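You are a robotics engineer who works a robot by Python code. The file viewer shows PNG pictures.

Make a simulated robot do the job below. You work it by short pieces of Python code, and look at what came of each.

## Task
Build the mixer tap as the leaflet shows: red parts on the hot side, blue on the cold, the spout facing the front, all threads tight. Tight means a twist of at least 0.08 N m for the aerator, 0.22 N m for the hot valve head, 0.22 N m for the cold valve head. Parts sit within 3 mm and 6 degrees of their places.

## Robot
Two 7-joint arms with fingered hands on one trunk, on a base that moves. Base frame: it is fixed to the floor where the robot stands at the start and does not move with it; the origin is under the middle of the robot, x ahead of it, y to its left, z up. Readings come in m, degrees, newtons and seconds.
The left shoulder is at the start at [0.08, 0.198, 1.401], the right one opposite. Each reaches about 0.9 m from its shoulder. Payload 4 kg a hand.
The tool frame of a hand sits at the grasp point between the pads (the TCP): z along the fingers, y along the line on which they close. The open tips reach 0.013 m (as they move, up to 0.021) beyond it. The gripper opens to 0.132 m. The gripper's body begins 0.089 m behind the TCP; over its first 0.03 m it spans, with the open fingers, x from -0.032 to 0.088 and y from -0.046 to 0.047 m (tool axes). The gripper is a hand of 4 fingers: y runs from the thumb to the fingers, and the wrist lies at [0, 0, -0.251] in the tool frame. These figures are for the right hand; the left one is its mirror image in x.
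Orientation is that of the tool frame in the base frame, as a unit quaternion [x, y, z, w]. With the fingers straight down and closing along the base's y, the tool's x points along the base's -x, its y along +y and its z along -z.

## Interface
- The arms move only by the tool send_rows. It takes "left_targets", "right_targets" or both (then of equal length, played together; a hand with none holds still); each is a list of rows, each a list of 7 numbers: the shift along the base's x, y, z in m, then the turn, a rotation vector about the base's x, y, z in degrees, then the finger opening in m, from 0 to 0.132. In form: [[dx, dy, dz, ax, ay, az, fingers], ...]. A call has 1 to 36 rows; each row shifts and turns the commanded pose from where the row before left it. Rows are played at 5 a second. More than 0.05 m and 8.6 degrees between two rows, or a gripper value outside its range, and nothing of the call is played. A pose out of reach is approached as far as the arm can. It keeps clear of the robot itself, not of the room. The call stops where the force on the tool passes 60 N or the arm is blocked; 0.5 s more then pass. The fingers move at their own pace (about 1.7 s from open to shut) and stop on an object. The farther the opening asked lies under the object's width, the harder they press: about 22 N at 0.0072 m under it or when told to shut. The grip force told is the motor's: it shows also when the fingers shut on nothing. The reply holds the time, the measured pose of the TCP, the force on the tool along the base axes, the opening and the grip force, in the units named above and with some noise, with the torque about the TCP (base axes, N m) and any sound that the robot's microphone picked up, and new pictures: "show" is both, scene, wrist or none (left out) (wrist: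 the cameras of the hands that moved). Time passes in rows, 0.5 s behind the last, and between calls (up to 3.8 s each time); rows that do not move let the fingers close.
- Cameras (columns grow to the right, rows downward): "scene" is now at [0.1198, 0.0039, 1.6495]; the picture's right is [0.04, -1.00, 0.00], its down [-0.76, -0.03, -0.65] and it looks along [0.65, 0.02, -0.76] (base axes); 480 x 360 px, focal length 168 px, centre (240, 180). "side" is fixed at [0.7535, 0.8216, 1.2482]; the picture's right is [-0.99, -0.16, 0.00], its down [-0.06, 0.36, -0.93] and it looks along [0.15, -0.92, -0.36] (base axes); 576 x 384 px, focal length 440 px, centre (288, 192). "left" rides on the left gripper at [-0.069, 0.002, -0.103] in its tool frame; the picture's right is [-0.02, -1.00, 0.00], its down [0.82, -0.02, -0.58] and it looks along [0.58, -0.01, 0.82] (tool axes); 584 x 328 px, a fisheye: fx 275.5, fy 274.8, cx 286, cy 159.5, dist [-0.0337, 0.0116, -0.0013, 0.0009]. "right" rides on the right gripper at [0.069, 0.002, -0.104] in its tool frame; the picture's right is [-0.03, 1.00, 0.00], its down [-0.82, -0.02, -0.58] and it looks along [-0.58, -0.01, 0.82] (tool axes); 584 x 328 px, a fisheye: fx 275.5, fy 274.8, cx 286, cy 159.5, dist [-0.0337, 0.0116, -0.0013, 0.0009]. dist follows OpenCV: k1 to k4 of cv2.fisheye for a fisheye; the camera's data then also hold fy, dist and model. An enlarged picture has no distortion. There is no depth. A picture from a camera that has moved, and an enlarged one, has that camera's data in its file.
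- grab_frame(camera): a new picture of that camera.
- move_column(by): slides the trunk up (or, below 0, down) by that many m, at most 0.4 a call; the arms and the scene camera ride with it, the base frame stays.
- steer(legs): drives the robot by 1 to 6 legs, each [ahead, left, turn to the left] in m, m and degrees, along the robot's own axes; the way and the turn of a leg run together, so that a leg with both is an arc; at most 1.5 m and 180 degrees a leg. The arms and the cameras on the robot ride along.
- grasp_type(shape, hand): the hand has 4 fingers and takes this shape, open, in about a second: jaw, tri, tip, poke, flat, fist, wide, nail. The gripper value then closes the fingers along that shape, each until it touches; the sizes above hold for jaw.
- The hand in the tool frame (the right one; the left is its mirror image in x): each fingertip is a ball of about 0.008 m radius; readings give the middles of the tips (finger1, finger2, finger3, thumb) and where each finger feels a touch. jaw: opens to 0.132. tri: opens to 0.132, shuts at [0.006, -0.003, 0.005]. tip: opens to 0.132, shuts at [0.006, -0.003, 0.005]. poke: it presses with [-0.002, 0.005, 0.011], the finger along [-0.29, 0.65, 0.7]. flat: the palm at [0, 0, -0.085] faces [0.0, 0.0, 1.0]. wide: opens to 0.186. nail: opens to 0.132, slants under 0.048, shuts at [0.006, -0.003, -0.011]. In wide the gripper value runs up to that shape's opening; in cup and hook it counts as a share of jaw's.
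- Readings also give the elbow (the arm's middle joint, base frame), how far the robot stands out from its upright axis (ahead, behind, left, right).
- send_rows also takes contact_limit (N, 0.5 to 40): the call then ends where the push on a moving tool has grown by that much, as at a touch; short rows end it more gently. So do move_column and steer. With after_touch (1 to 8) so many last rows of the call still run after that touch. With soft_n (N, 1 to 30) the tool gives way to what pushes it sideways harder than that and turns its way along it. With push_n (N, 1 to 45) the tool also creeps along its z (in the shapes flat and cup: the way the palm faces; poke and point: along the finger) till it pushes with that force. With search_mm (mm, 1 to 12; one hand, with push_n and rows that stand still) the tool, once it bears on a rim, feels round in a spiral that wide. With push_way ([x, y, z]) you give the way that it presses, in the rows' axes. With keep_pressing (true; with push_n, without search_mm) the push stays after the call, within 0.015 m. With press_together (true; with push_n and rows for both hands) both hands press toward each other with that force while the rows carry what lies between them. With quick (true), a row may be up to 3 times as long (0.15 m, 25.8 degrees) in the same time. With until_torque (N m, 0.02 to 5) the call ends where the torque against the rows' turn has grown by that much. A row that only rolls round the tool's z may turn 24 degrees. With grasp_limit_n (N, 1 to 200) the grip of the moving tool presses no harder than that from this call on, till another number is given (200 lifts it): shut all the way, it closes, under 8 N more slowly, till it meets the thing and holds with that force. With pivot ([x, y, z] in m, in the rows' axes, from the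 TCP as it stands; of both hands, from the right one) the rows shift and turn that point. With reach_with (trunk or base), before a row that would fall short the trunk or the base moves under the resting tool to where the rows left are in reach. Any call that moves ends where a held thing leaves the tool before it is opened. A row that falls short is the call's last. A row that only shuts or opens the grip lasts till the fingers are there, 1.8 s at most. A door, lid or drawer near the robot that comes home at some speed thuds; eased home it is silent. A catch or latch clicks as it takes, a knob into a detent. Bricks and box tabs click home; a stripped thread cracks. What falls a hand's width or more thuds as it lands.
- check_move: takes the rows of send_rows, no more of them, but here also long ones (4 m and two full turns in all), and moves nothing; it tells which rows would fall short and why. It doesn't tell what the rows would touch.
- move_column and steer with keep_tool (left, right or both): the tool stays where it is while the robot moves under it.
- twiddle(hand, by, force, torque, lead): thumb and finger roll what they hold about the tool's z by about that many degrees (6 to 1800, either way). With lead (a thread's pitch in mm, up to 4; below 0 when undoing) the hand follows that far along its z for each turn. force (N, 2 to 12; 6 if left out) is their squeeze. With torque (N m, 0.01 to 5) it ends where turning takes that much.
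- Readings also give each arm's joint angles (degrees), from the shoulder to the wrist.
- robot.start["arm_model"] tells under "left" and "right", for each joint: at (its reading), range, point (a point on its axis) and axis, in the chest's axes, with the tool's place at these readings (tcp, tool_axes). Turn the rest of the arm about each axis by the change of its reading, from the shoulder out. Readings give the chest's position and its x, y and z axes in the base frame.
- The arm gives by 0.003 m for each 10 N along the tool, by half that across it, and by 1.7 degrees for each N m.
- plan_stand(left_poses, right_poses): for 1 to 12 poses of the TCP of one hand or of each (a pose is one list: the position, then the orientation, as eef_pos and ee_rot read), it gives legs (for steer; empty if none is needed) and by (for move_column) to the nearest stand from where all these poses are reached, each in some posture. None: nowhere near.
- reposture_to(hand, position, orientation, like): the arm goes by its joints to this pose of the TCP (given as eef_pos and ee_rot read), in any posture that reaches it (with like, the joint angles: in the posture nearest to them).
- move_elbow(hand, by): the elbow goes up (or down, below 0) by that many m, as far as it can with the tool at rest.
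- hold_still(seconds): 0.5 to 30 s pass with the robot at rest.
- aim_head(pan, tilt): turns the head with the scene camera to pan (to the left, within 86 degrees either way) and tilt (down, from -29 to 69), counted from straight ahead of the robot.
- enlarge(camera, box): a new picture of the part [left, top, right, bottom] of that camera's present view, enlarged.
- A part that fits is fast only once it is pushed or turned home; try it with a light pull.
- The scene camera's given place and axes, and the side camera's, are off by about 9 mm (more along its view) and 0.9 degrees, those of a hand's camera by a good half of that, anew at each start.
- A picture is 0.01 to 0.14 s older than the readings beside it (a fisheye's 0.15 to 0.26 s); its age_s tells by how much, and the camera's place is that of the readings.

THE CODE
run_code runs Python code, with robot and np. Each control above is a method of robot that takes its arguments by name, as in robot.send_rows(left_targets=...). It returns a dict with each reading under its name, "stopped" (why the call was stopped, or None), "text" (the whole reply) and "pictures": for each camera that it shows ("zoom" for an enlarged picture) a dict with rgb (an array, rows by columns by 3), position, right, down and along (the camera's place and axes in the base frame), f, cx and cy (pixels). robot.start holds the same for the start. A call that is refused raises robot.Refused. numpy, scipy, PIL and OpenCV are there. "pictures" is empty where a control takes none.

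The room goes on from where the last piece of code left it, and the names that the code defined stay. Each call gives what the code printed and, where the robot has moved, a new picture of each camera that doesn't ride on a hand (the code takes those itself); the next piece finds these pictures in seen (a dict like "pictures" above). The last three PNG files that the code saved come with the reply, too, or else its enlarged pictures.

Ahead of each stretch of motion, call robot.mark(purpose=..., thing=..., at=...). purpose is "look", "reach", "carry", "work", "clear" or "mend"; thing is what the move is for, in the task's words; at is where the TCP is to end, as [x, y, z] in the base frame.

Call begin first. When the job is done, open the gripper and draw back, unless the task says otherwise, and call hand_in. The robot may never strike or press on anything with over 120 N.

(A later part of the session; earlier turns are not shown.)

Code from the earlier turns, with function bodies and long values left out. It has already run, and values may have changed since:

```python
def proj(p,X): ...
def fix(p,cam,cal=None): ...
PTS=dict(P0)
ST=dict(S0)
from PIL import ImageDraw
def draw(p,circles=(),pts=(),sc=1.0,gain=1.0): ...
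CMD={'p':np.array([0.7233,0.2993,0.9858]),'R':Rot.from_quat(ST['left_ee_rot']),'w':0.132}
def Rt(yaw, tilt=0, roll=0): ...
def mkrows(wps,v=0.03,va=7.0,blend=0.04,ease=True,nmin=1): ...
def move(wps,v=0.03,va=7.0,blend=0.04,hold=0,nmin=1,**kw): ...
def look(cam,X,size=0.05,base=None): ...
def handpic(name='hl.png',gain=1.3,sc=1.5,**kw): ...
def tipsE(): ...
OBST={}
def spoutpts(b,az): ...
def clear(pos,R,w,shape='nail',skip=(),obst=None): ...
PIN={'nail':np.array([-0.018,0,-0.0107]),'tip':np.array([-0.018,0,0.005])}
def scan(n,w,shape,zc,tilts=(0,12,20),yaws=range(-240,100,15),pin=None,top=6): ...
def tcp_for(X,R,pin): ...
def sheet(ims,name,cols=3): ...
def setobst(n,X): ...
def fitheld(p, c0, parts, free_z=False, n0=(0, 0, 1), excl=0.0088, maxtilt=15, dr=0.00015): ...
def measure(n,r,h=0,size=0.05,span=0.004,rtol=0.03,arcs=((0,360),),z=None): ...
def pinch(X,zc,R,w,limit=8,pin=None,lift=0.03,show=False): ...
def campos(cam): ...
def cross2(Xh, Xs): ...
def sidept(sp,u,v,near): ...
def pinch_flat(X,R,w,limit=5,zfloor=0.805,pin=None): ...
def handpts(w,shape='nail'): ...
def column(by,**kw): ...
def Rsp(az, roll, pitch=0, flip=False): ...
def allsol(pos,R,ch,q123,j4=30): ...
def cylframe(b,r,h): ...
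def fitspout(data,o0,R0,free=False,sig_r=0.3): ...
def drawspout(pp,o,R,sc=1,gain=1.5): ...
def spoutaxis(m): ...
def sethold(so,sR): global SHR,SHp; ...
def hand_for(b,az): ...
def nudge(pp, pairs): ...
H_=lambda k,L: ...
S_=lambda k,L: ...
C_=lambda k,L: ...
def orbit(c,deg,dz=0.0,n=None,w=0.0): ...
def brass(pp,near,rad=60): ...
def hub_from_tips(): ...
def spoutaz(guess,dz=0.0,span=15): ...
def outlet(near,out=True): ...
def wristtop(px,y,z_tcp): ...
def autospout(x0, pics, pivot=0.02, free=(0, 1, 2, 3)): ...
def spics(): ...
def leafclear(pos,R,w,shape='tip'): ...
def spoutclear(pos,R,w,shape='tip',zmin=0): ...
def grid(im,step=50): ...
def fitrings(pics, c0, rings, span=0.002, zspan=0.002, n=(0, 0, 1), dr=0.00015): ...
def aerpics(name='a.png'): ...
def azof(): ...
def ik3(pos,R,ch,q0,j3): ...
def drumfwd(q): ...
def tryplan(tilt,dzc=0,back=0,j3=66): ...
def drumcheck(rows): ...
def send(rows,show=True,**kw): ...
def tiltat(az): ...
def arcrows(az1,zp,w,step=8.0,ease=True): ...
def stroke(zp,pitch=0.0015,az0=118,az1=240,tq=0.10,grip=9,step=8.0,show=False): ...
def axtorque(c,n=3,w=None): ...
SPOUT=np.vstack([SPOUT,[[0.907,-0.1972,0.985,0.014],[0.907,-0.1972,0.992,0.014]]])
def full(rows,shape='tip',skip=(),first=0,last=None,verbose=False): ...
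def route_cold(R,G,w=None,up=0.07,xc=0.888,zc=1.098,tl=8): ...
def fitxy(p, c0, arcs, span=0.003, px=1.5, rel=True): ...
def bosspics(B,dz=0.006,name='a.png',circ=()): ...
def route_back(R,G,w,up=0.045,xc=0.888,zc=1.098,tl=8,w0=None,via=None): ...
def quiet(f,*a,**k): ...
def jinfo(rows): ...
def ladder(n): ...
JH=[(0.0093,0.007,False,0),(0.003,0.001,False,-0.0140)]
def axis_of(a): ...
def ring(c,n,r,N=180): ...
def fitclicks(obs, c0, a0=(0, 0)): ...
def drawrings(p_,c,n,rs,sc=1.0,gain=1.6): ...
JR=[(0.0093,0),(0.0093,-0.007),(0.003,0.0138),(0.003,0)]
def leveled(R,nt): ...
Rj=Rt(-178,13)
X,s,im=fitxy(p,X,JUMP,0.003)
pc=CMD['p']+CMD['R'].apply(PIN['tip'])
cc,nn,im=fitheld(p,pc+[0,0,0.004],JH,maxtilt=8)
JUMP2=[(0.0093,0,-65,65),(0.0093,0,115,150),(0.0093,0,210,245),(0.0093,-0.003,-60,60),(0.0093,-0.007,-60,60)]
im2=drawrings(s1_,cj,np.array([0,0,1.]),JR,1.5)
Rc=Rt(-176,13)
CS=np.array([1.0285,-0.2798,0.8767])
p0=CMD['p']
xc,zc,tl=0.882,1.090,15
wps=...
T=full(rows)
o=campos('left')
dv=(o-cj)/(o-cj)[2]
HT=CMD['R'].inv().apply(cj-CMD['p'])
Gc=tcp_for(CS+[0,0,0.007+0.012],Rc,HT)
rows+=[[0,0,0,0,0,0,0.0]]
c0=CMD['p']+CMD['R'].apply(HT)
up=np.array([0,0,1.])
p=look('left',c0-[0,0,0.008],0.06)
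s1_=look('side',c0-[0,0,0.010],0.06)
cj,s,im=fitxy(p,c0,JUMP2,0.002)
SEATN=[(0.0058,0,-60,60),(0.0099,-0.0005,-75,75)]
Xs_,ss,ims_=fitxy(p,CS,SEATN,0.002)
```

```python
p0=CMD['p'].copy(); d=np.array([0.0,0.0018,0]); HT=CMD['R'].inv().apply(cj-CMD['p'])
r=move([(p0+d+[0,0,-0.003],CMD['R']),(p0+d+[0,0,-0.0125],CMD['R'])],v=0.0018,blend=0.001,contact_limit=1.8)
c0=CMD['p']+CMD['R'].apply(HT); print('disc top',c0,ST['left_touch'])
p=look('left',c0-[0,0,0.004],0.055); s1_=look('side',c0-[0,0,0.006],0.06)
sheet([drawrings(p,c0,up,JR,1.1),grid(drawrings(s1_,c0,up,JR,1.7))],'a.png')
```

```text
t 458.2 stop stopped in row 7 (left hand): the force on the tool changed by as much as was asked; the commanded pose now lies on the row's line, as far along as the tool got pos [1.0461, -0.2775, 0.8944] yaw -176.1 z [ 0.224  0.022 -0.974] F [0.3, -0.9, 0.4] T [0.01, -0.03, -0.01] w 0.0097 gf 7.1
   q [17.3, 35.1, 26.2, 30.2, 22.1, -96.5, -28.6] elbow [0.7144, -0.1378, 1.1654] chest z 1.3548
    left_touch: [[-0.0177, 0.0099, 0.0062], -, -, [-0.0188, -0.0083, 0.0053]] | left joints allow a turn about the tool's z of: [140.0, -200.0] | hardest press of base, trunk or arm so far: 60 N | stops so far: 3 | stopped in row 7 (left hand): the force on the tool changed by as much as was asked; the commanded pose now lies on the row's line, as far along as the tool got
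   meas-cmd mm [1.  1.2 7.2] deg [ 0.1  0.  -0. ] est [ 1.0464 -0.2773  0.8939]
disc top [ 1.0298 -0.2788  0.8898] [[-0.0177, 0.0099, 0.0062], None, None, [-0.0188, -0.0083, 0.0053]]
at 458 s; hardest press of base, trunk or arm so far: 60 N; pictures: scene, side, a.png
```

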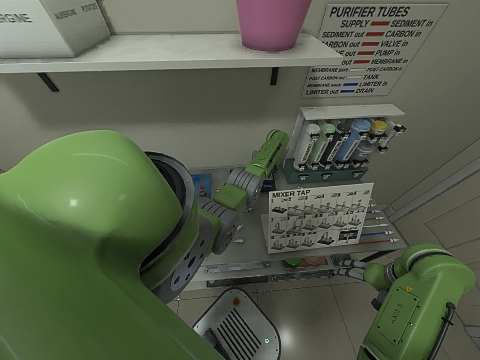

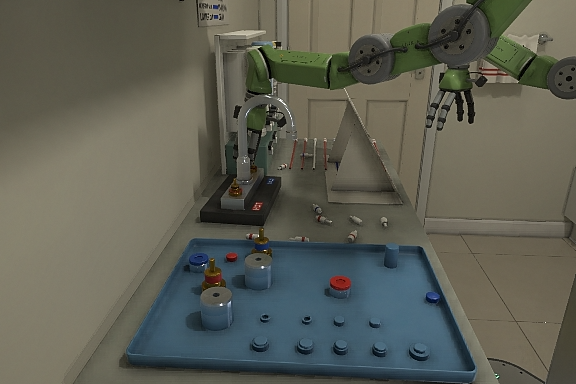

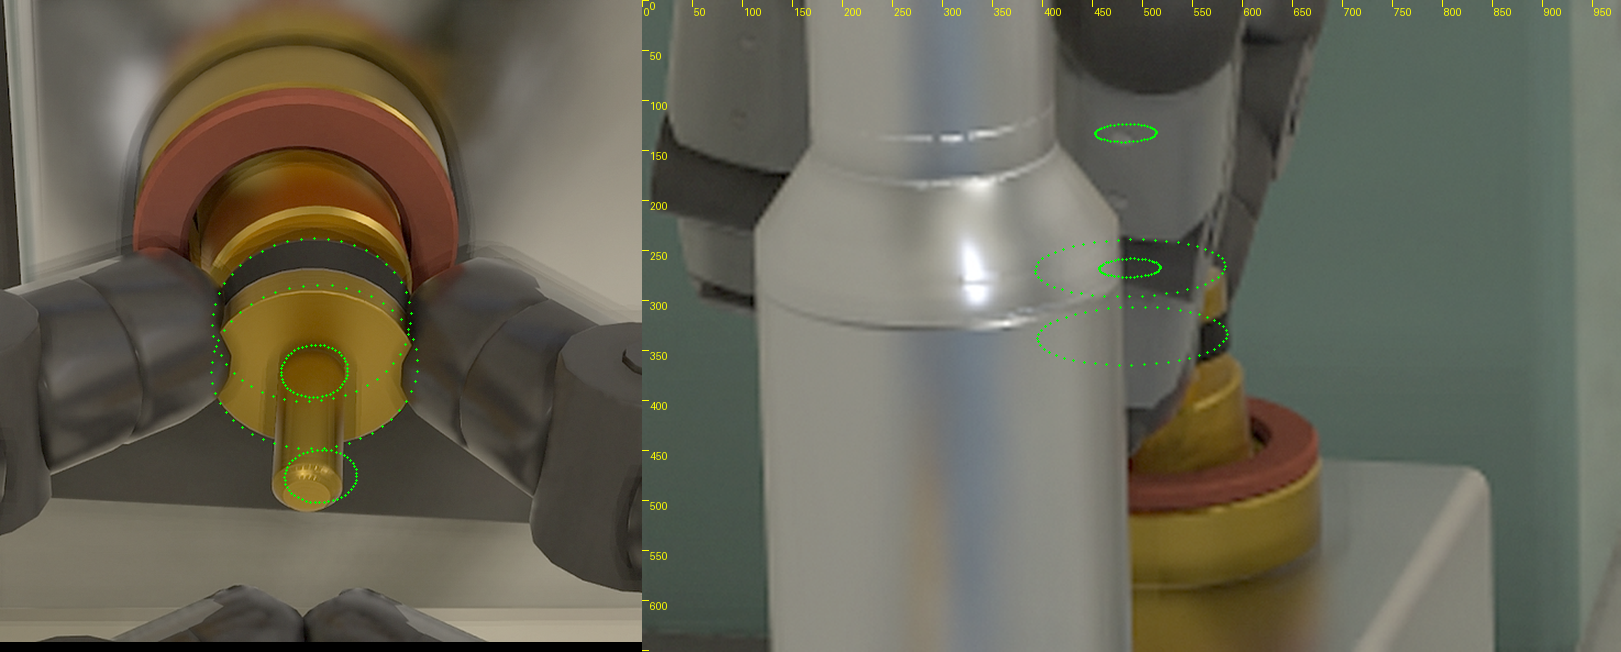

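```python
p0=CMD['p'].copy(); d=np.array([-0.0012,-0.0013,0])
r=move([(p0+d*0.3+[0,0,0.001],CMD['R']),(p0+d+[0,0,0.001],CMD['R'])],v=0.0012,blend=0.0003,hold=1)
c0=CMD['p']+CMD['R'].apply(HT); print('disc top',c0,ST['left_touch'])
p=look('left',c0-[0,0,0.004],0.055); s1_=look('side',c0-[0,0,0.006],0.06)
sheet([grid(drawrings(p,c0,up,JR+[(0.0099,0.8767-c0[2])],1.1)),grid(drawrings(s1_,c0,up,JR+[(0.0099,0.8767-c0[2])],1.7))],'a.png')
```

```text
t 459.6 stop None pos [1.0454, -0.2778, 0.8951] yaw -176.1 z [ 0.224  0.022 -0.974] F [-1.0, -0.6, 0.6] T [-0.01, 0.01, 0.0] w 0.01 gf 6.5
   q [17.2, 34.6, 26.8, 30.5, 22.3, -97.0, -28.3] elbow [0.7166, -0.1368, 1.1668] chest z 1.3548
    left_touch: [[-0.0187, 0.0105, 0.0044], -, -, [-0.0193, -0.0089, 0.0049]] | left joints allow a turn about the tool's z of: [140.0, -200.0] | hardest press of base, trunk or arm so far: 60 N | stops so far: 3
   meas-cmd mm [ 0.5  0.6 -0.3] deg [ 0. -0. -0.] est [ 1.0455 -0.2783  0.8947]
disc top [ 1.0289 -0.2798  0.8907] [[-0.0187, 0.0105, 0.0044], None, None, [-0.0193, -0.0089, 0.0049]]
at 460 s; hardest press of base, trunk or arm so far: 60 N; pictures: scene, side, a.png
```

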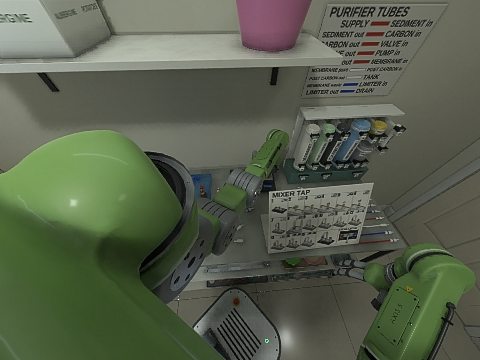

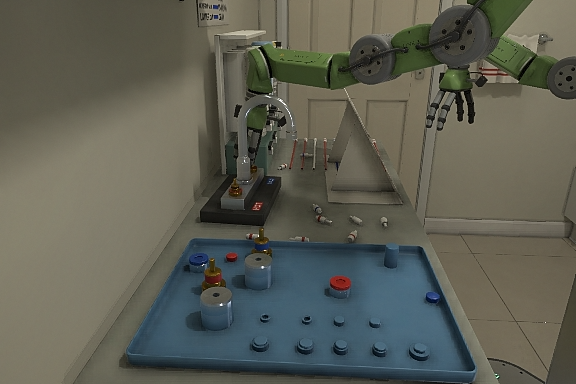

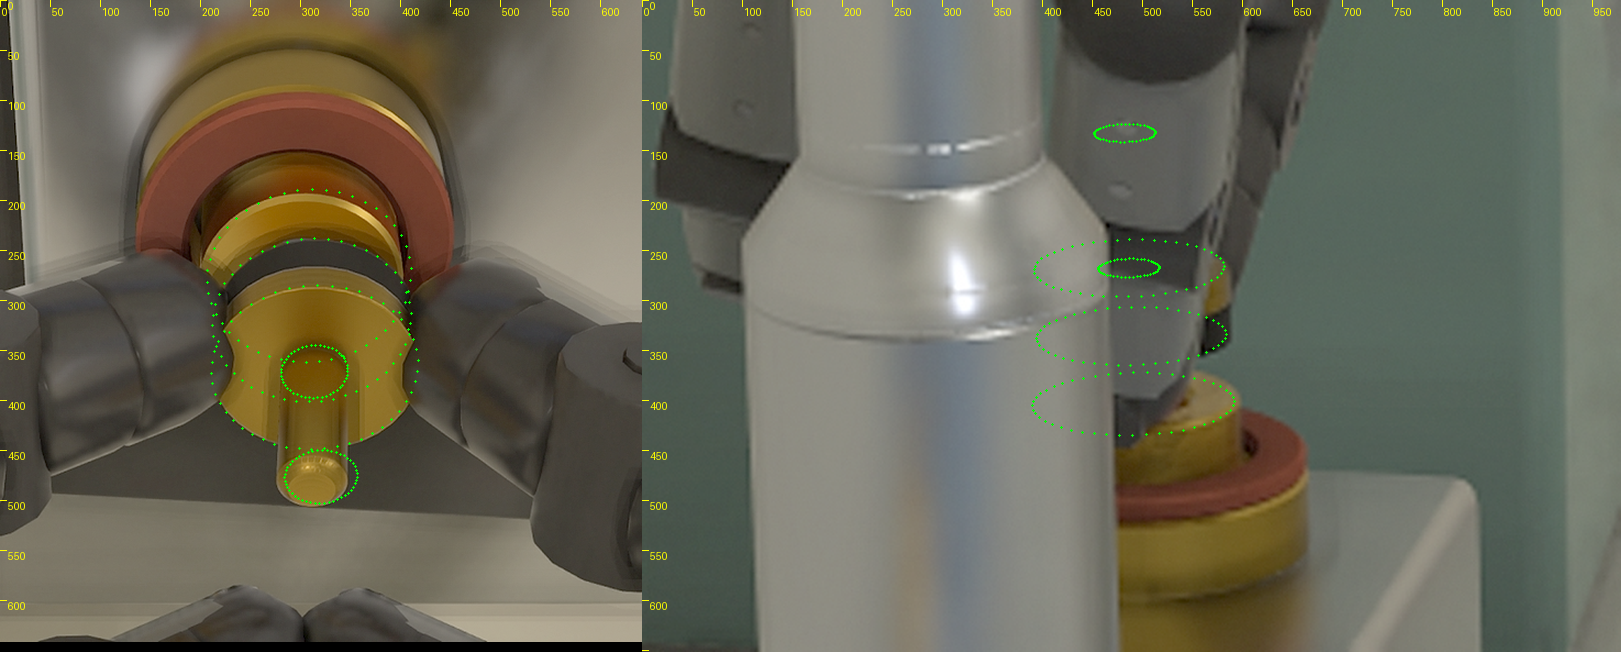

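```python
p0=CMD['p'].copy(); d=np.array([-0.0001,-0.0009,0])
r=move([(p0+d,CMD['R']),(p0+d+[0,0,-0.0078],CMD['R'])],v=0.0012,blend=0.0002,contact_limit=1.8)
c0=CMD['p']+CMD['R'].apply(HT); print('disc top',c0,ST['left_touch'])
p=look('left',c0-[0,0,0.004],0.055); s1_=look('side',c0-[0,0,0.006],0.06)
sheet([grid(drawrings(p,c0,up,JR+[(0.0099,0.8767-c0[2])],1.1)),grid(drawrings(s1_,c0,up,JR+[(0.0099,0.8767-c0[2])],1.7))],'a.png')
```

```text
t 461.6 stop stopped in row 8 (left hand): the force on the tool changed by as much as was asked; the commanded pose now lies on the row's line, as far along as the tool got pos [1.045, -0.2791, 0.8899] yaw -176.1 z [ 0.222  0.02  -0.975] F [-0.6, -0.8, 0.7] T [0.0, -0.01, 0.0] w 0.01 gf 7.0
   q [17.1, 35.3, 25.7, 29.9, 21.8, -95.8, -28.7] elbow [0.7169, -0.1396, 1.1664] chest z 1.3548
    left_touch: [[-0.0184, 0.0093, 0.0058], -, -, [-0.0191, -0.0092, 0.0054]] | left joints allow a turn about the tool's z of: [140.0, -200.0] | hardest press of base, trunk or arm so far: 60 N | stops so far: 3 | stopped in row 8 (left hand): the force on the tool changed by as much as was asked; the commanded pose now lies on the row's line, as far along as the tool got
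   meas-cmd mm [-0.4  0.2  2.7] deg [-0.1  0.1 -0. ] est [ 1.045  -0.2789  0.8896]
disc top [ 1.0284 -0.2804  0.8856] [[-0.0184, 0.0093, 0.0058], None, None, [-0.0191, -0.0092, 0.0054]]
at 462 s; hardest press of base, trunk or arm so far: 60 N; pictures: scene, side, a.png
```

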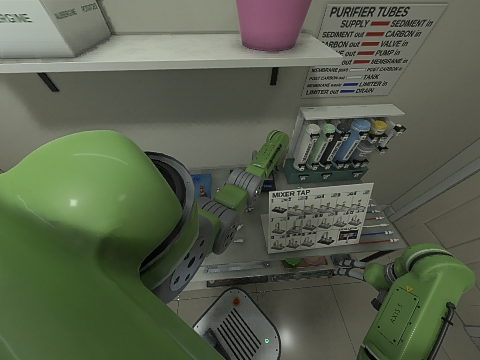

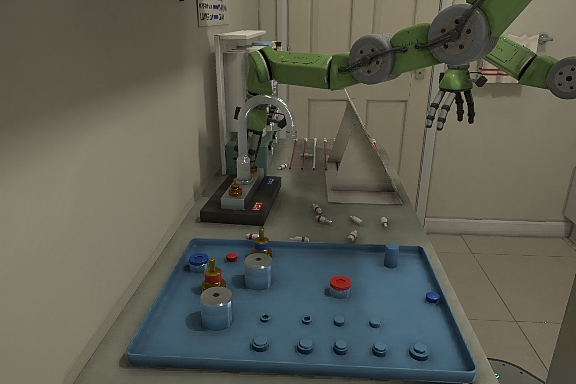

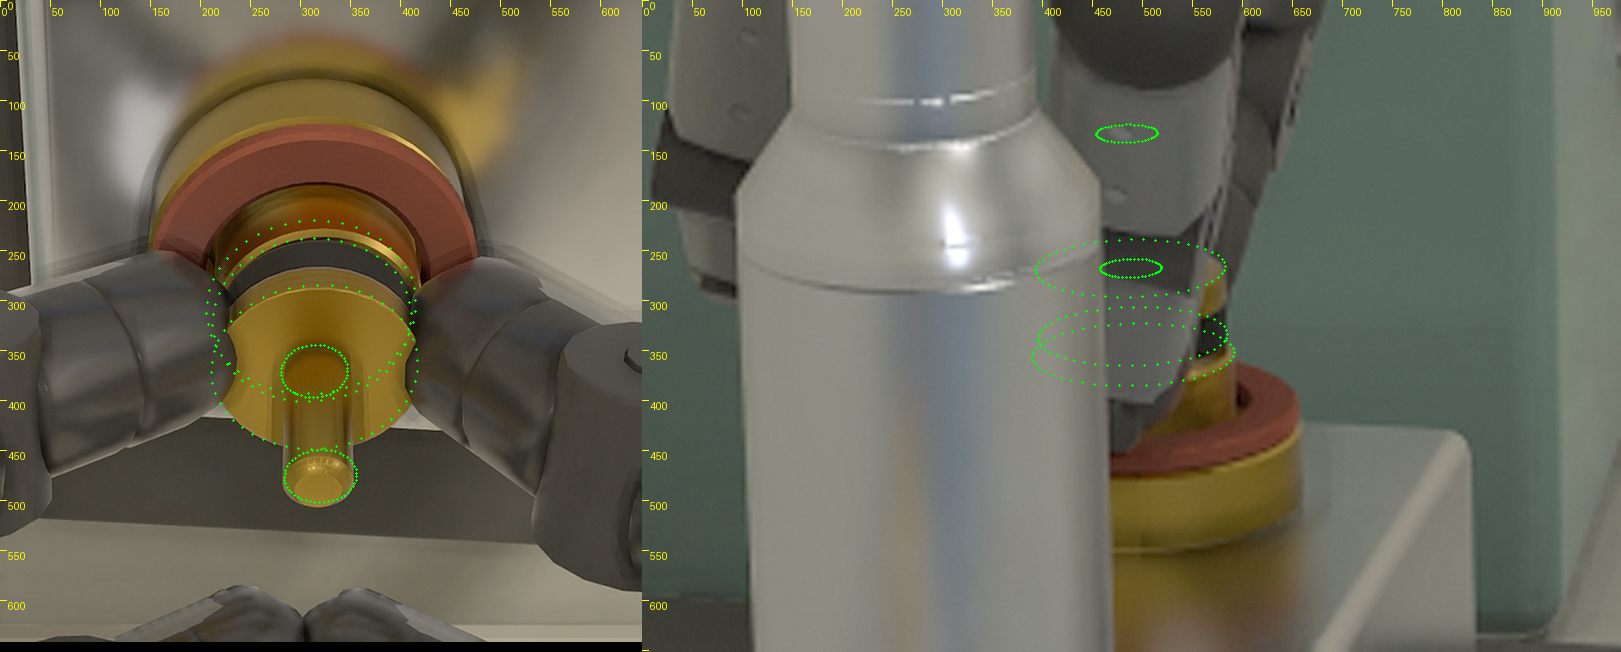

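```python
robot.mark(purpose='clear',thing='jumper (cold side)',at=[float(x) for x in CMD['p']+[0,0,0.03]])
r=send([[0,0,0.0003,0,0,0,0.030]])
cj1=np.array([1.0285,-0.2800,0.8837])
p=look('left',cj1-[0,0,0.004],0.055); s1_=look('side',cj1-[0,0,0.004],0.06)
HR=[(0.004,0),(0.0125,-0.02),(0.0125,-0.04),(0.018,-0.05),(0.018,-0.0636)]
ha=look('side',PTS['headR']-[0,0,0.03],0.085); hb_=look('side',PTS['headB']-[0,0,0.03],0.085)
sheet([drawrings(p,cj1,up,JR,0.9),grid(drawrings(s1_,cj1,up,JR,1.3)),grid(drawrings(ha,PTS['headR'],up,HR,1.6)),grid(drawrings(hb_,PTS['headB'],up,HR,1.6))],'a.png',2); print(PTS['headR'],PTS['headB'],OBST['headR'])
```

```text
t 463.1 stop None pos [1.0451, -0.2792, 0.8898] yaw -176.1 z [ 0.224  0.022 -0.974] F [-0.1, 0.1, 0.7] T [0.0, -0.01, -0.03] w 0.0293 gf 0.0
   q [17.1, 35.3, 25.7, 30.0, 21.7, -95.7, -28.7] elbow [0.7169, -0.1396, 1.1664] chest z 1.3548
    left joints allow a turn about the tool's z of: [140.0, -200.0] | hardest press of base, trunk or arm so far: 60 N | stops so far: 3
   meas-cmd mm [ 0.1 -0.  -0.4] deg [ 0.1 -0.1  0. ] est [ 1.045  -0.279   0.8897]
[0.981  0.1984 0.8686] [0.9235 0.0743 0.8687] [(np.float64(0.9815703053381339), np.float64(0.19840007665917786), 0.004, np.float64(0.8686142339359303)), (np.float64(0.9815703053381339), np.float64(0.19840007665917786), 0.0135, np.float64(0.8486142339359303)), (np.float64(0.9815703053381339), np.float64(0.19840007665917786), 0.019, np.float64(0.8266142339359303))]
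at 463 s; hardest press of base, trunk or arm so far: 60 N; pictures: scene, side, a.png
```

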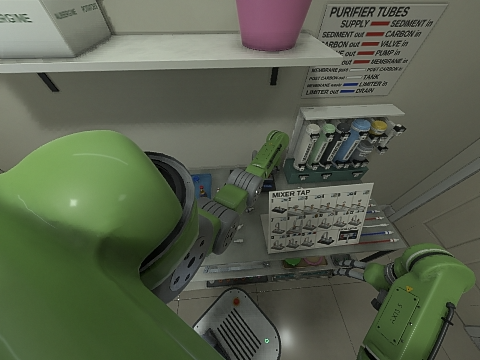

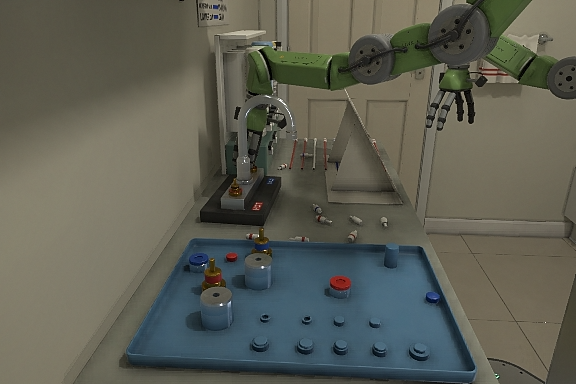

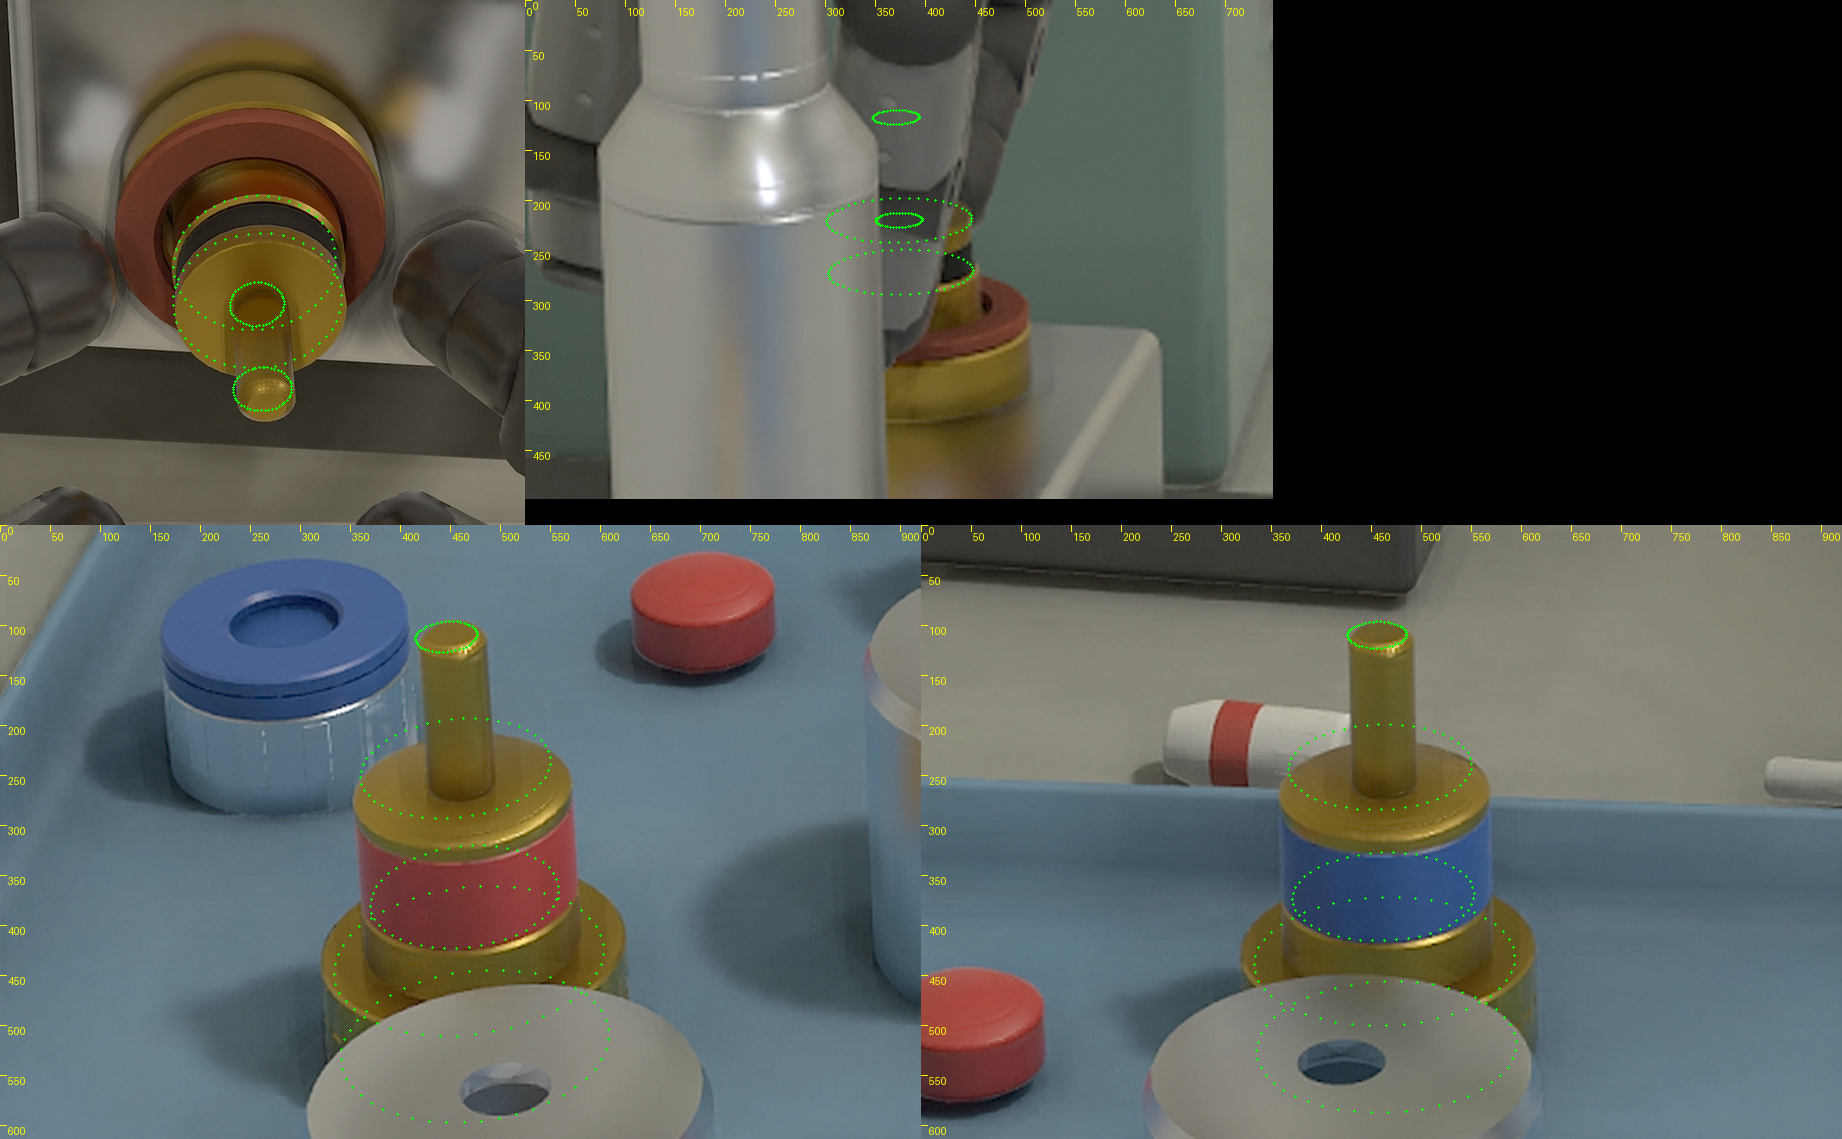

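```python
OBST['tap_cold']=[(1.0275,-0.2802,0.016,0.871),(1.0285,-0.28,0.01,0.884),(1.0285,-0.28,0.003,0.8985)]
for n_ in ('headR','headB'):
    X=PTS[n_]; X=X-[0.0007,0,0]; PTS[n_]=X; OBST[n_]=[(X[0],X[1],0.0044,0.8686),(X[0],X[1],0.0143,0.845),(X[0],X[1],0.0203,0.819)]
PIN['four']=np.array([0,0,0.005])
for n_,b in (('hot',PTS['hot']),('cold',PTS['cold'])):
    print(n_,' '.join('%d:%.0f'%(y,1000*min(spoutclear(tcp_for([b[0],b[1],z],Rt(y,0),PIN['four']),Rt(y,0),0.036) for z in (0.872,0.88))) for y in range(-320,51,10)))
scan('headR',0.036,'tip',0.8148,tilts=(0,),yaws=range(-250,-80,10),pin=PIN['four'])
scan('headB',0.036,'tip',0.8148,tilts=(0,),yaws=range(-250,30,10),pin=PIN['four'])
print(SPOUT[SPOUT[:,2]<0.95].round(3))
```

```text
hot -320:12 -310:19 -300:26 -290:23 -280:21 -270:23 -260:21 -250:23 -240:26 -230:20 -220:13 -210:8 -200:7 -190:9 -180:13 -170:9 -160:7 -150:7 -140:12 -130:18 -120:5 -110:-7 -100:-16 -90:-15 -80:-16 -70:-7 -60:5 -50:17 -40:13 -30:8 -20:7 -10:9 0:13 10:9 20:7 30:7 40:12 50:19
cold -320:12 -310:19 -300:7 -290:-6 -280:-15 -270:-15 -260:-16 -250:-8 -240:4 -230:16 -220:13 -210:7 -200:6 -190:9 -180:13 -170:9 -160:6 -150:7 -140:12 -130:19 -120:27 -110:23 -100:22 -90:23 -80:22 -70:23 -60:26 -50:20 -40:13 -30:7 -20:6 -10:9 0:13 10:9 20:6 30:7 40:12 50:19
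headR tilt 0 -250:1 -240:4 -230:-0 -220:-2 -210:-2 -200:2 -190:-0 -180:-1 -170:2 -160:5 -150:2 -140:-1 -130:-1 -120:2 -110:7 -100:1 -90:-2
headB tilt 0 -250:4 -240:0 -230:-2 -220:-3 -210:-4 -200:-4 -190:-2 -180:-0 -170:0 -160:-2 -150:-3 -140:-4 -130:-3 -120:-2 -110:0 -100:4 -90:8 -80:8 -70:4 -60:0 -50:-2 -40:-3 -30:-4 -20:-4 -10:-2 0:-0 10:0 20:-2
[[ 1.026 -0.196  0.918  0.011]
 [ 1.026 -0.196  0.92   0.011]
 [ 1.026 -0.196  0.922  0.011]
 [ 1.026 -0.196  0.924  0.011]
 [ 1.026 -0.196  0.926  0.011]
 [ 1.026 -0.196  0.928  0.011]
 [ 1.026 -0.196  0.929  0.011]
 [ 1.026 -0.196  0.931  0.011]
 [ 1.026 -0.196  0.933  0.011]
 [ 1.026 -0.196  0.935  0.011]
 [ 1.026 -0.196  0.937  0.011]
 [ 1.026 -0.196  0.939  0.011]
 [ 1.026 -0.196  0.94   0.011]
 [ 1.026 -0.196  0.942  0.011]
 [ 1.026 -0.196  0.944  0.011]
 [ 1.026 -0.196  0.946  0.011]
 [ 1.026 -0.196  0.948  0.011]
 [ 1.026 -0.196  0.95   0.011]
 [ 1.027 -0.196  0.873  0.016]
 [ 1.027 -0.196  0.878  0.016]
 [ 1.027 -0.196  0.883  0.016]
 [ 1.027 -0.196  0.888  0.016]
 [ 1.027 -0.196  0.893  0.016]
 [ 1.027 -0.196  0.898  0.016]
 [ 1.027 -0.196  0.903  0.016]
 [ 1.027 -0.196  0.908  0.016]
 [ 1.027 -0.196  0.913  0.016]]
at 463 s; hardest press of base, trunk or arm so far: 60 N; pictures: none, as the robot has not moved
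```

```python
Rv=Rt(-110,0); Xv=PTS['headR']; Gv=tcp_for([Xv[0],Xv[1],0.8148],Rv,PIN['four'])
p0=CMD['p']; xc,zc,tl=0.885,1.094,15
wps=[(p0+[-0.002,-0.001,0.05],CMD['R']),(np.array([0.975,-0.292,1.025]),Rt(-177,13),0.036),(np.array([xc+0.008,-0.268,zc]),Rt(-178,tl)),(np.array([xc+0.003,-0.11,zc]),Rt(-172,tl)),(np.array([0.95,0.08,0.985]),Rt(-135,6)),(Gv+[0,-0.005,0.10],Rv),(Gv+[0,0,0.052],Rv)]
rows=mkrows(wps,v=0.036,va=7,blend=0.028); rows+=[[0,0,0,0,0,0,0.036]]; T=full(rows); jinfo(rows); print(T[:,1].round(),T[:,0].round())
if T[3:,1].min()>=15 and T[:,5:9].min()>18 and T[:,0].min()>3:
    robot.mark(purpose='reach',thing='red valve head',at=[float(x) for x in Gv])
    r=send(rows)
    HEAD=[(0.0202,-0.0005,-100,100),(0.0202,-0.014,-70,70),(0.0142,0.0255,-180,180)]
    c0=np.array([Xv[0],Xv[1],0.819]); p=look('left',c0+[0,0,0.015],0.08); X,s,im=fitxy(p,c0,HEAD,0.003); print(X,X-c0,s)
    sheet([handpic(None,sc=1.5),im],'a.png')
```

```text
rows 26 | hand: obst 9 (tap_cold,0) spout 17 leaf 88 | arm: spout 41 leaf 43 shelf 60 | trunk: back 40 drum 47 elbow 188 | reach 602 | q [  69   21   40   33   37 -114   -7]
   jmin [  10  -28   28   31   23 -154  -28] jmax [ 69  34  95  63  58 -99   3]
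[ 18.  19.  17.  21.  23.  25.  28.  33.  27.  27.  22.  36.  59.  76.  89. 109. 136. 167. 186. 208. 234. 263. 288. 297. 298. 298.] [  9.  24.  54.  86. 115. 146. 176. 205. 218. 223. 222. 220. 210. 192. 177. 168. 144. 122. 104.  92.  81.  57.  37.  21.  19.  19.]
t 468.6 stop None pos [0.9815, 0.1994, 0.8701] yaw -109.9 z [-0.005 -0.003 -1.   ] F [1.0, -0.3, 0.9] T [0.02, 0.01, -0.01] w 0.0352 gf 0.0
   q [68.9, 23.7, 39.3, 28.1, 36.3, -111.2, -7.7] elbow [0.6996, 0.0756, 1.1508] chest z 1.3506
    left joints allow a turn about the tool's z of: [170.0, -180.0] | hardest press of base, trunk or arm so far: 60 N | stops so far: 3
   meas-cmd mm [ 1.   1.3 -1.5] deg [-0.2  0.2  0.2] est [0.981  0.1994 0.8706]
[0.9815 0.1979 0.819 ] [ 0.0013 -0.0004  0.    ] 4.907823813757934
at 469 s; hardest press of base, trunk or arm so far: 60 N; pictures: scene, side, a.png
```

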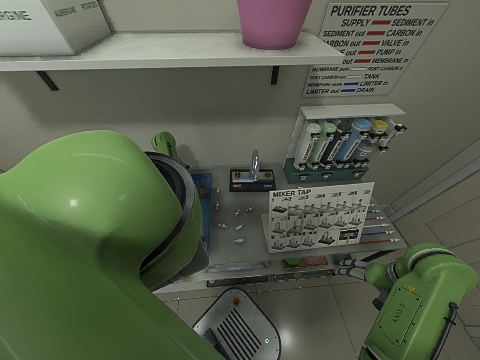

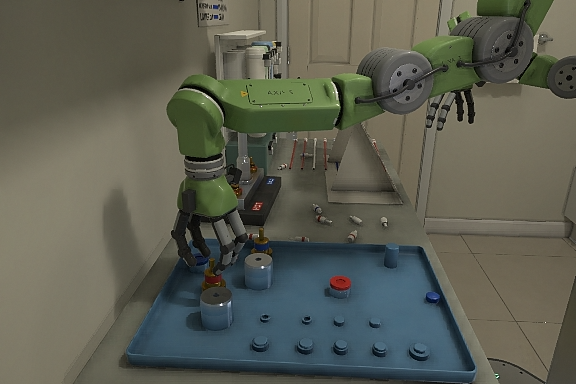

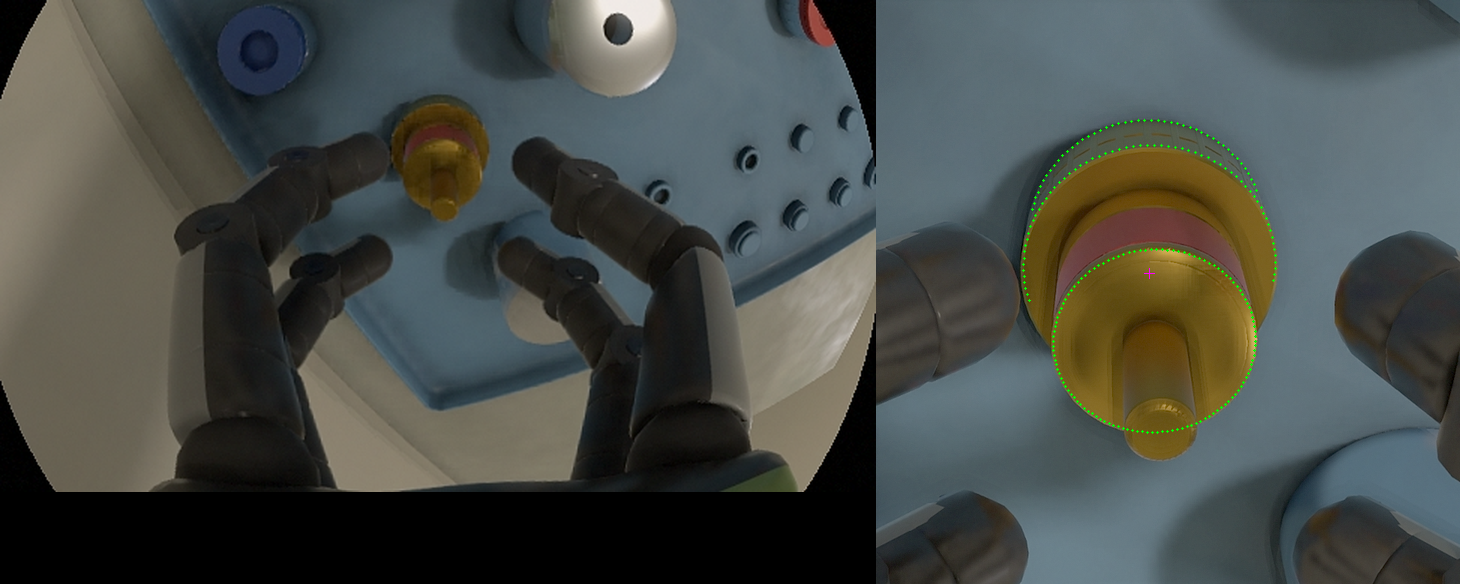

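```python
setobst('headR',np.array([X[0],X[1],0.8686])); Xv=X.copy()
Xa,ima=measure('shroudB',0.0232,h=0.0,size=0.08,rtol=0.01)
setobst('shroudB',Xa)
print(min(clear(tcp_for([X[0],X[1],z],Rv,PIN['four']),Rv,0.036,'tip',('headR',))[0] for z in np.linspace(0.8148,0.865,12)))
im=draw(p,[],list(tipsE()),1,1.6); D=ImageDraw.Draw(im); q=fix(p,'left')
for t in tipsE():
    u,v=proj(q,t)[0]; rr=0.008/np.linalg.norm(t-q['position'])*q['f']; D.ellipse([u-rr,v-rr,u+rr,v+rr],outline=(0,255,0))
sheet([im,ima],'a.png')
```

```text
shroudB [0.9117 0.159  0.8531] [ 1.  -1.1  0. ] r 0.0231 s 7.6
(np.float64(0.007806213023092225), 'shroudB')
at 469 s; hardest press of base, trunk or arm so far: 60 N; pictures: a.png
```

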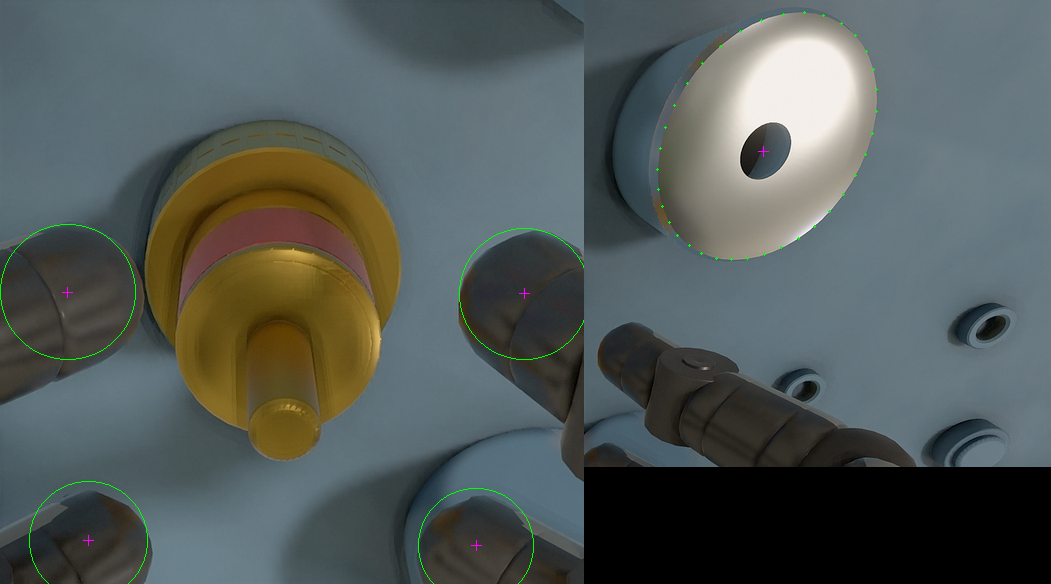

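```python
off=Rv.apply([-0.0004,0.0004,0])
G=tcp_for([X[0],X[1],0.8148],Rv,PIN['four'])+off
r=move([(G+[0,0,0.035],Rv),(G+[0,0,0.008],Rv)],v=0.012,blend=0.004,show=False)
r=move([(G,Rv)],v=0.004,contact_limit=3)
r=send([[0,0,0,0,0,0,0.0]]*2,grasp_limit_n=16); print(ST['left_fingertips'])
r=send([[0,0,0.005,0,0,0,0.0],[0,0,0.008,0,0,0,0.0],[0,0,0.004,0,0,0,0.0],[0,0,0,0,0,0,0.0]]); print(ST['left_fingertips'])
c0=CMD['p']+CMD['R'].apply([0,0,0.005-0.0042])
p=look('left',c0+[0,0,0.018],0.075); s1_=look('side',c0+[0,0,0.018],0.1)
HR=[(0.0202,0),(0.0202,-0.014),(0.0142,0.0255),(0.0044,0.0492)]
sheet([grid(drawrings(p,c0,up,HR,1.3)),grid(drawrings(s1_,c0,up,HR,1.7))],'a.png')
```

```text
t 471.3 stop None pos [0.9805, 0.1968, 0.8209] yaw -110.0 z [ 0.005  0.006 -1.   ] F [1.1, 0.4, -0.9] T [-0.03, -0.02, 0.01] w 0.0352 gf 0.0
   q [68.4, 26.5, 30.6, 27.2, 31.0, -100.8, -12.2] elbow [0.7024, 0.0744, 1.1411] chest z 1.3506
    left joints allow a turn about the tool's z of: [160.0, -190.0] | hardest press of base, trunk or arm so far: 60 N | stops so far: 3
   meas-cmd mm [-1.5 -0.9  0.7] deg [ 0.4 -0.3  0. ] est [0.9813 0.1971 0.82  ]
t 473.0 stop None pos [0.9806, 0.1969, 0.8206] yaw -110.0 z [ 0.005  0.006 -1.   ] F [0.4, 0.4, -0.2] T [0.0, -0.02, -0.01] w 0.0197 gf 11.7
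   q [68.4, 26.5, 30.6, 27.2, 31.0, -100.8, -12.2] elbow [0.7024, 0.0744, 1.1411] chest z 1.3506
    left_mean force: [-0.2, -0.01, 0.17] | left_touch: [[-0.0143, 0.015, 0.0051], [0.0149, 0.0144, 0.0041], [0.0131, -0.0136, 0.0031], [-0.0159, -0.0115, 0.0049]] | left joints allow a turn about the tool's z of: [160.0, -190.0] | hardest press of base, trunk or arm so far: 60 N | stops so far: 3
   meas-cmd mm [-0.9 -0.5  0.2] deg [ 0.1 -0.1  0. ] est [0.981  0.197  0.8201]
[[-0.0181, 0.0184, 0.0046], [0.0182, 0.0178, 0.0044], [0.0181, -0.016, 0.0039], [-0.0192, -0.0149, 0.005]]
t 474.3 stop None pos [0.9808, 0.1969, 0.838] yaw -109.9 z [ 0.005  0.006 -1.   ] F [0.1, 0.7, -1.2] T [0.03, 0.0, 0.02] w 0.0198 gf 15.6
   q [68.4, 24.6, 34.5, 27.9, 32.7, -104.6, -10.5] elbow [0.6978, 0.0729, 1.1446] chest z 1.3506
    left_touch: [[-0.0151, 0.0139, 0.0037], [0.0149, 0.0144, 0.0037], [0.0152, -0.0129, 0.0034], [-0.0172, -0.0105, 0.0059]] | left joints allow a turn about the tool's z of: [160.0, -180.0] | hardest press of base, trunk or arm so far: 60 N | stops so far: 3
   meas-cmd mm [0.  0.1 0.5] deg [ 0.1 -0.1  0.1] est [0.981  0.197  0.8372]
[[-0.0178, 0.017, 0.0046], [0.0182, 0.0178, 0.0044], [0.0181, -0.016, 0.0039], [-0.0192, -0.0149, 0.005]]
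at 474 s; hardest press of base, trunk or arm so far: 60 N; pictures: scene, side, a.png
```

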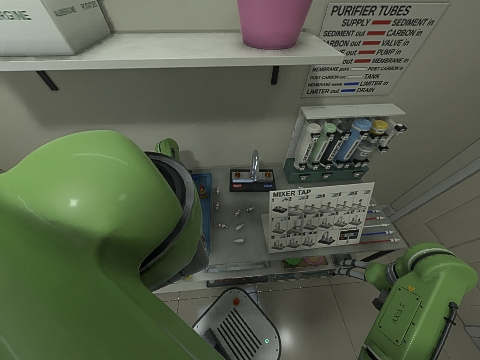

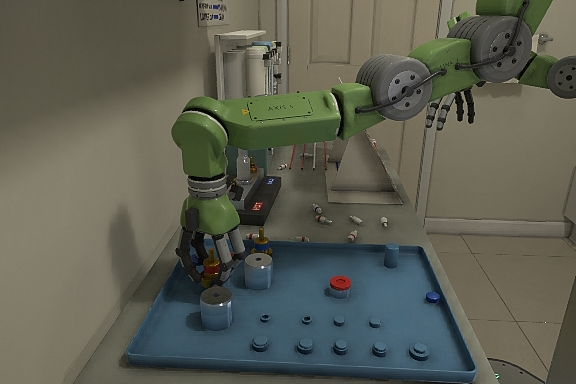

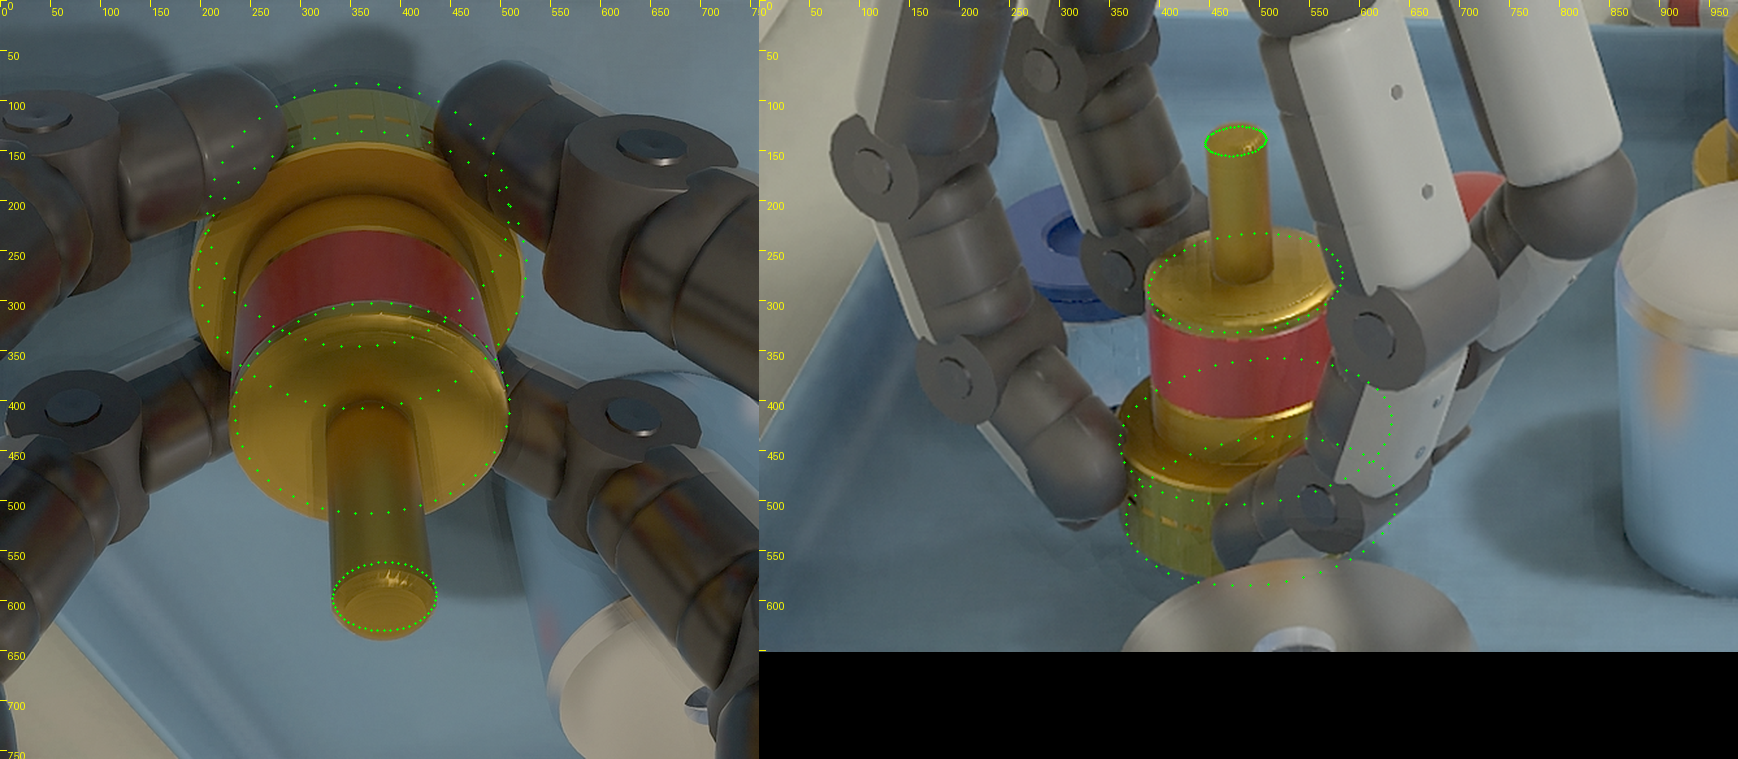

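```python
del OBST['headR']
HT=np.array([-0.0001,0.0007,-0.0005]); HR=[(0.0202,0),(0.0202,-0.0147),(0.0143,0.0245),(0.0044,0.048)]
Rh=Rt(-130,0); Bh=np.array([1.0254,-0.1110,0.869]); Gh=tcp_for([Bh[0],Bh[1],0.9045+0.0147],Rh,HT)
p0=CMD['p']
wps=[(p0+[0,0,0.065],CMD['R']),(np.array([1.0,0.06,0.94]),Rt(-122,0)),(Gh+[0,0.02,0.022],Rh),(Gh,Rh)]
rows=mkrows(wps,v=0.028,va=5,blend=0.02); rows+=[[0,0,0,0,0,0,0.0]]; full(rows); jinfo(rows)
robot.mark(purpose='carry',thing='red valve head (hot side)',at=[1.0254,-0.111,0.882])
r=send(rows); print(ST['left_fingertips'])
c0=CMD['p']+CMD['R'].apply(HT)
p=look('left',c0-[0,0,0.012],0.10); s1_=look('side',c0-[0,0,0.015],0.11)
im1=drawrings(p,c0,up,HR+[(0.0158,0.871-c0[2]),(0.0093,0.8837-c0[2])],1.4); im2=drawrings(s1_,c0,up,HR+[(0.0158,0.871-c0[2]),(0.003,0.898-c0[2])],1.8)
sheet([grid(im1),grid(im2)],'a.png'); print(c0)
```

```text
rows 17 | hand: obst 14 (tap_hot,15) spout 6 leaf 200 | arm: spout 75 leaf 138 shelf 172 | trunk: back 129 drum 159 elbow 311 | reach 590 | q [  35   22   48   26   40 -119   10]
   jmin [  35   13   37   26   34 -126   -9] jmax [  68   24   58   30   45 -107   10]
t 478.2 stop None pos [1.0251, -0.1099, 0.9205] yaw -130.2 z [ 0.001 -0.006 -1.   ] F [0.5, -0.5, -1.7] T [-0.01, 0.0, -0.01] w 0.0198 gf 16.1
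   q [35.5, 23.2, 48.6, 23.3, 39.3, -116.5, 8.4] elbow [0.7211, -0.0567, 1.1817] chest z 1.3552
    left_touch: [[-0.015, 0.0146, 0.004], [0.0143, 0.0144, 0.0037], [0.0151, -0.013, 0.003], [-0.0159, -0.0115, 0.0055]] | left joints allow a turn about the tool's z of: [190.0, -170.0] | hardest press of base, trunk or arm so far: 60 N | stops so far: 3
   meas-cmd mm [0.8 0.4 1.4] deg [-0.3 -0.1 -0.1] est [ 1.0254 -0.1102  0.9196]
[[-0.0178, 0.017, 0.0046], [0.0182, 0.0178, 0.0044], [0.0181, -0.016, 0.0039], [-0.0184, -0.015, 0.0058]]
[ 1.0259 -0.1108  0.9201]
at 478 s; hardest press of base, trunk or arm so far: 60 N; pictures: scene, side, a.png
```

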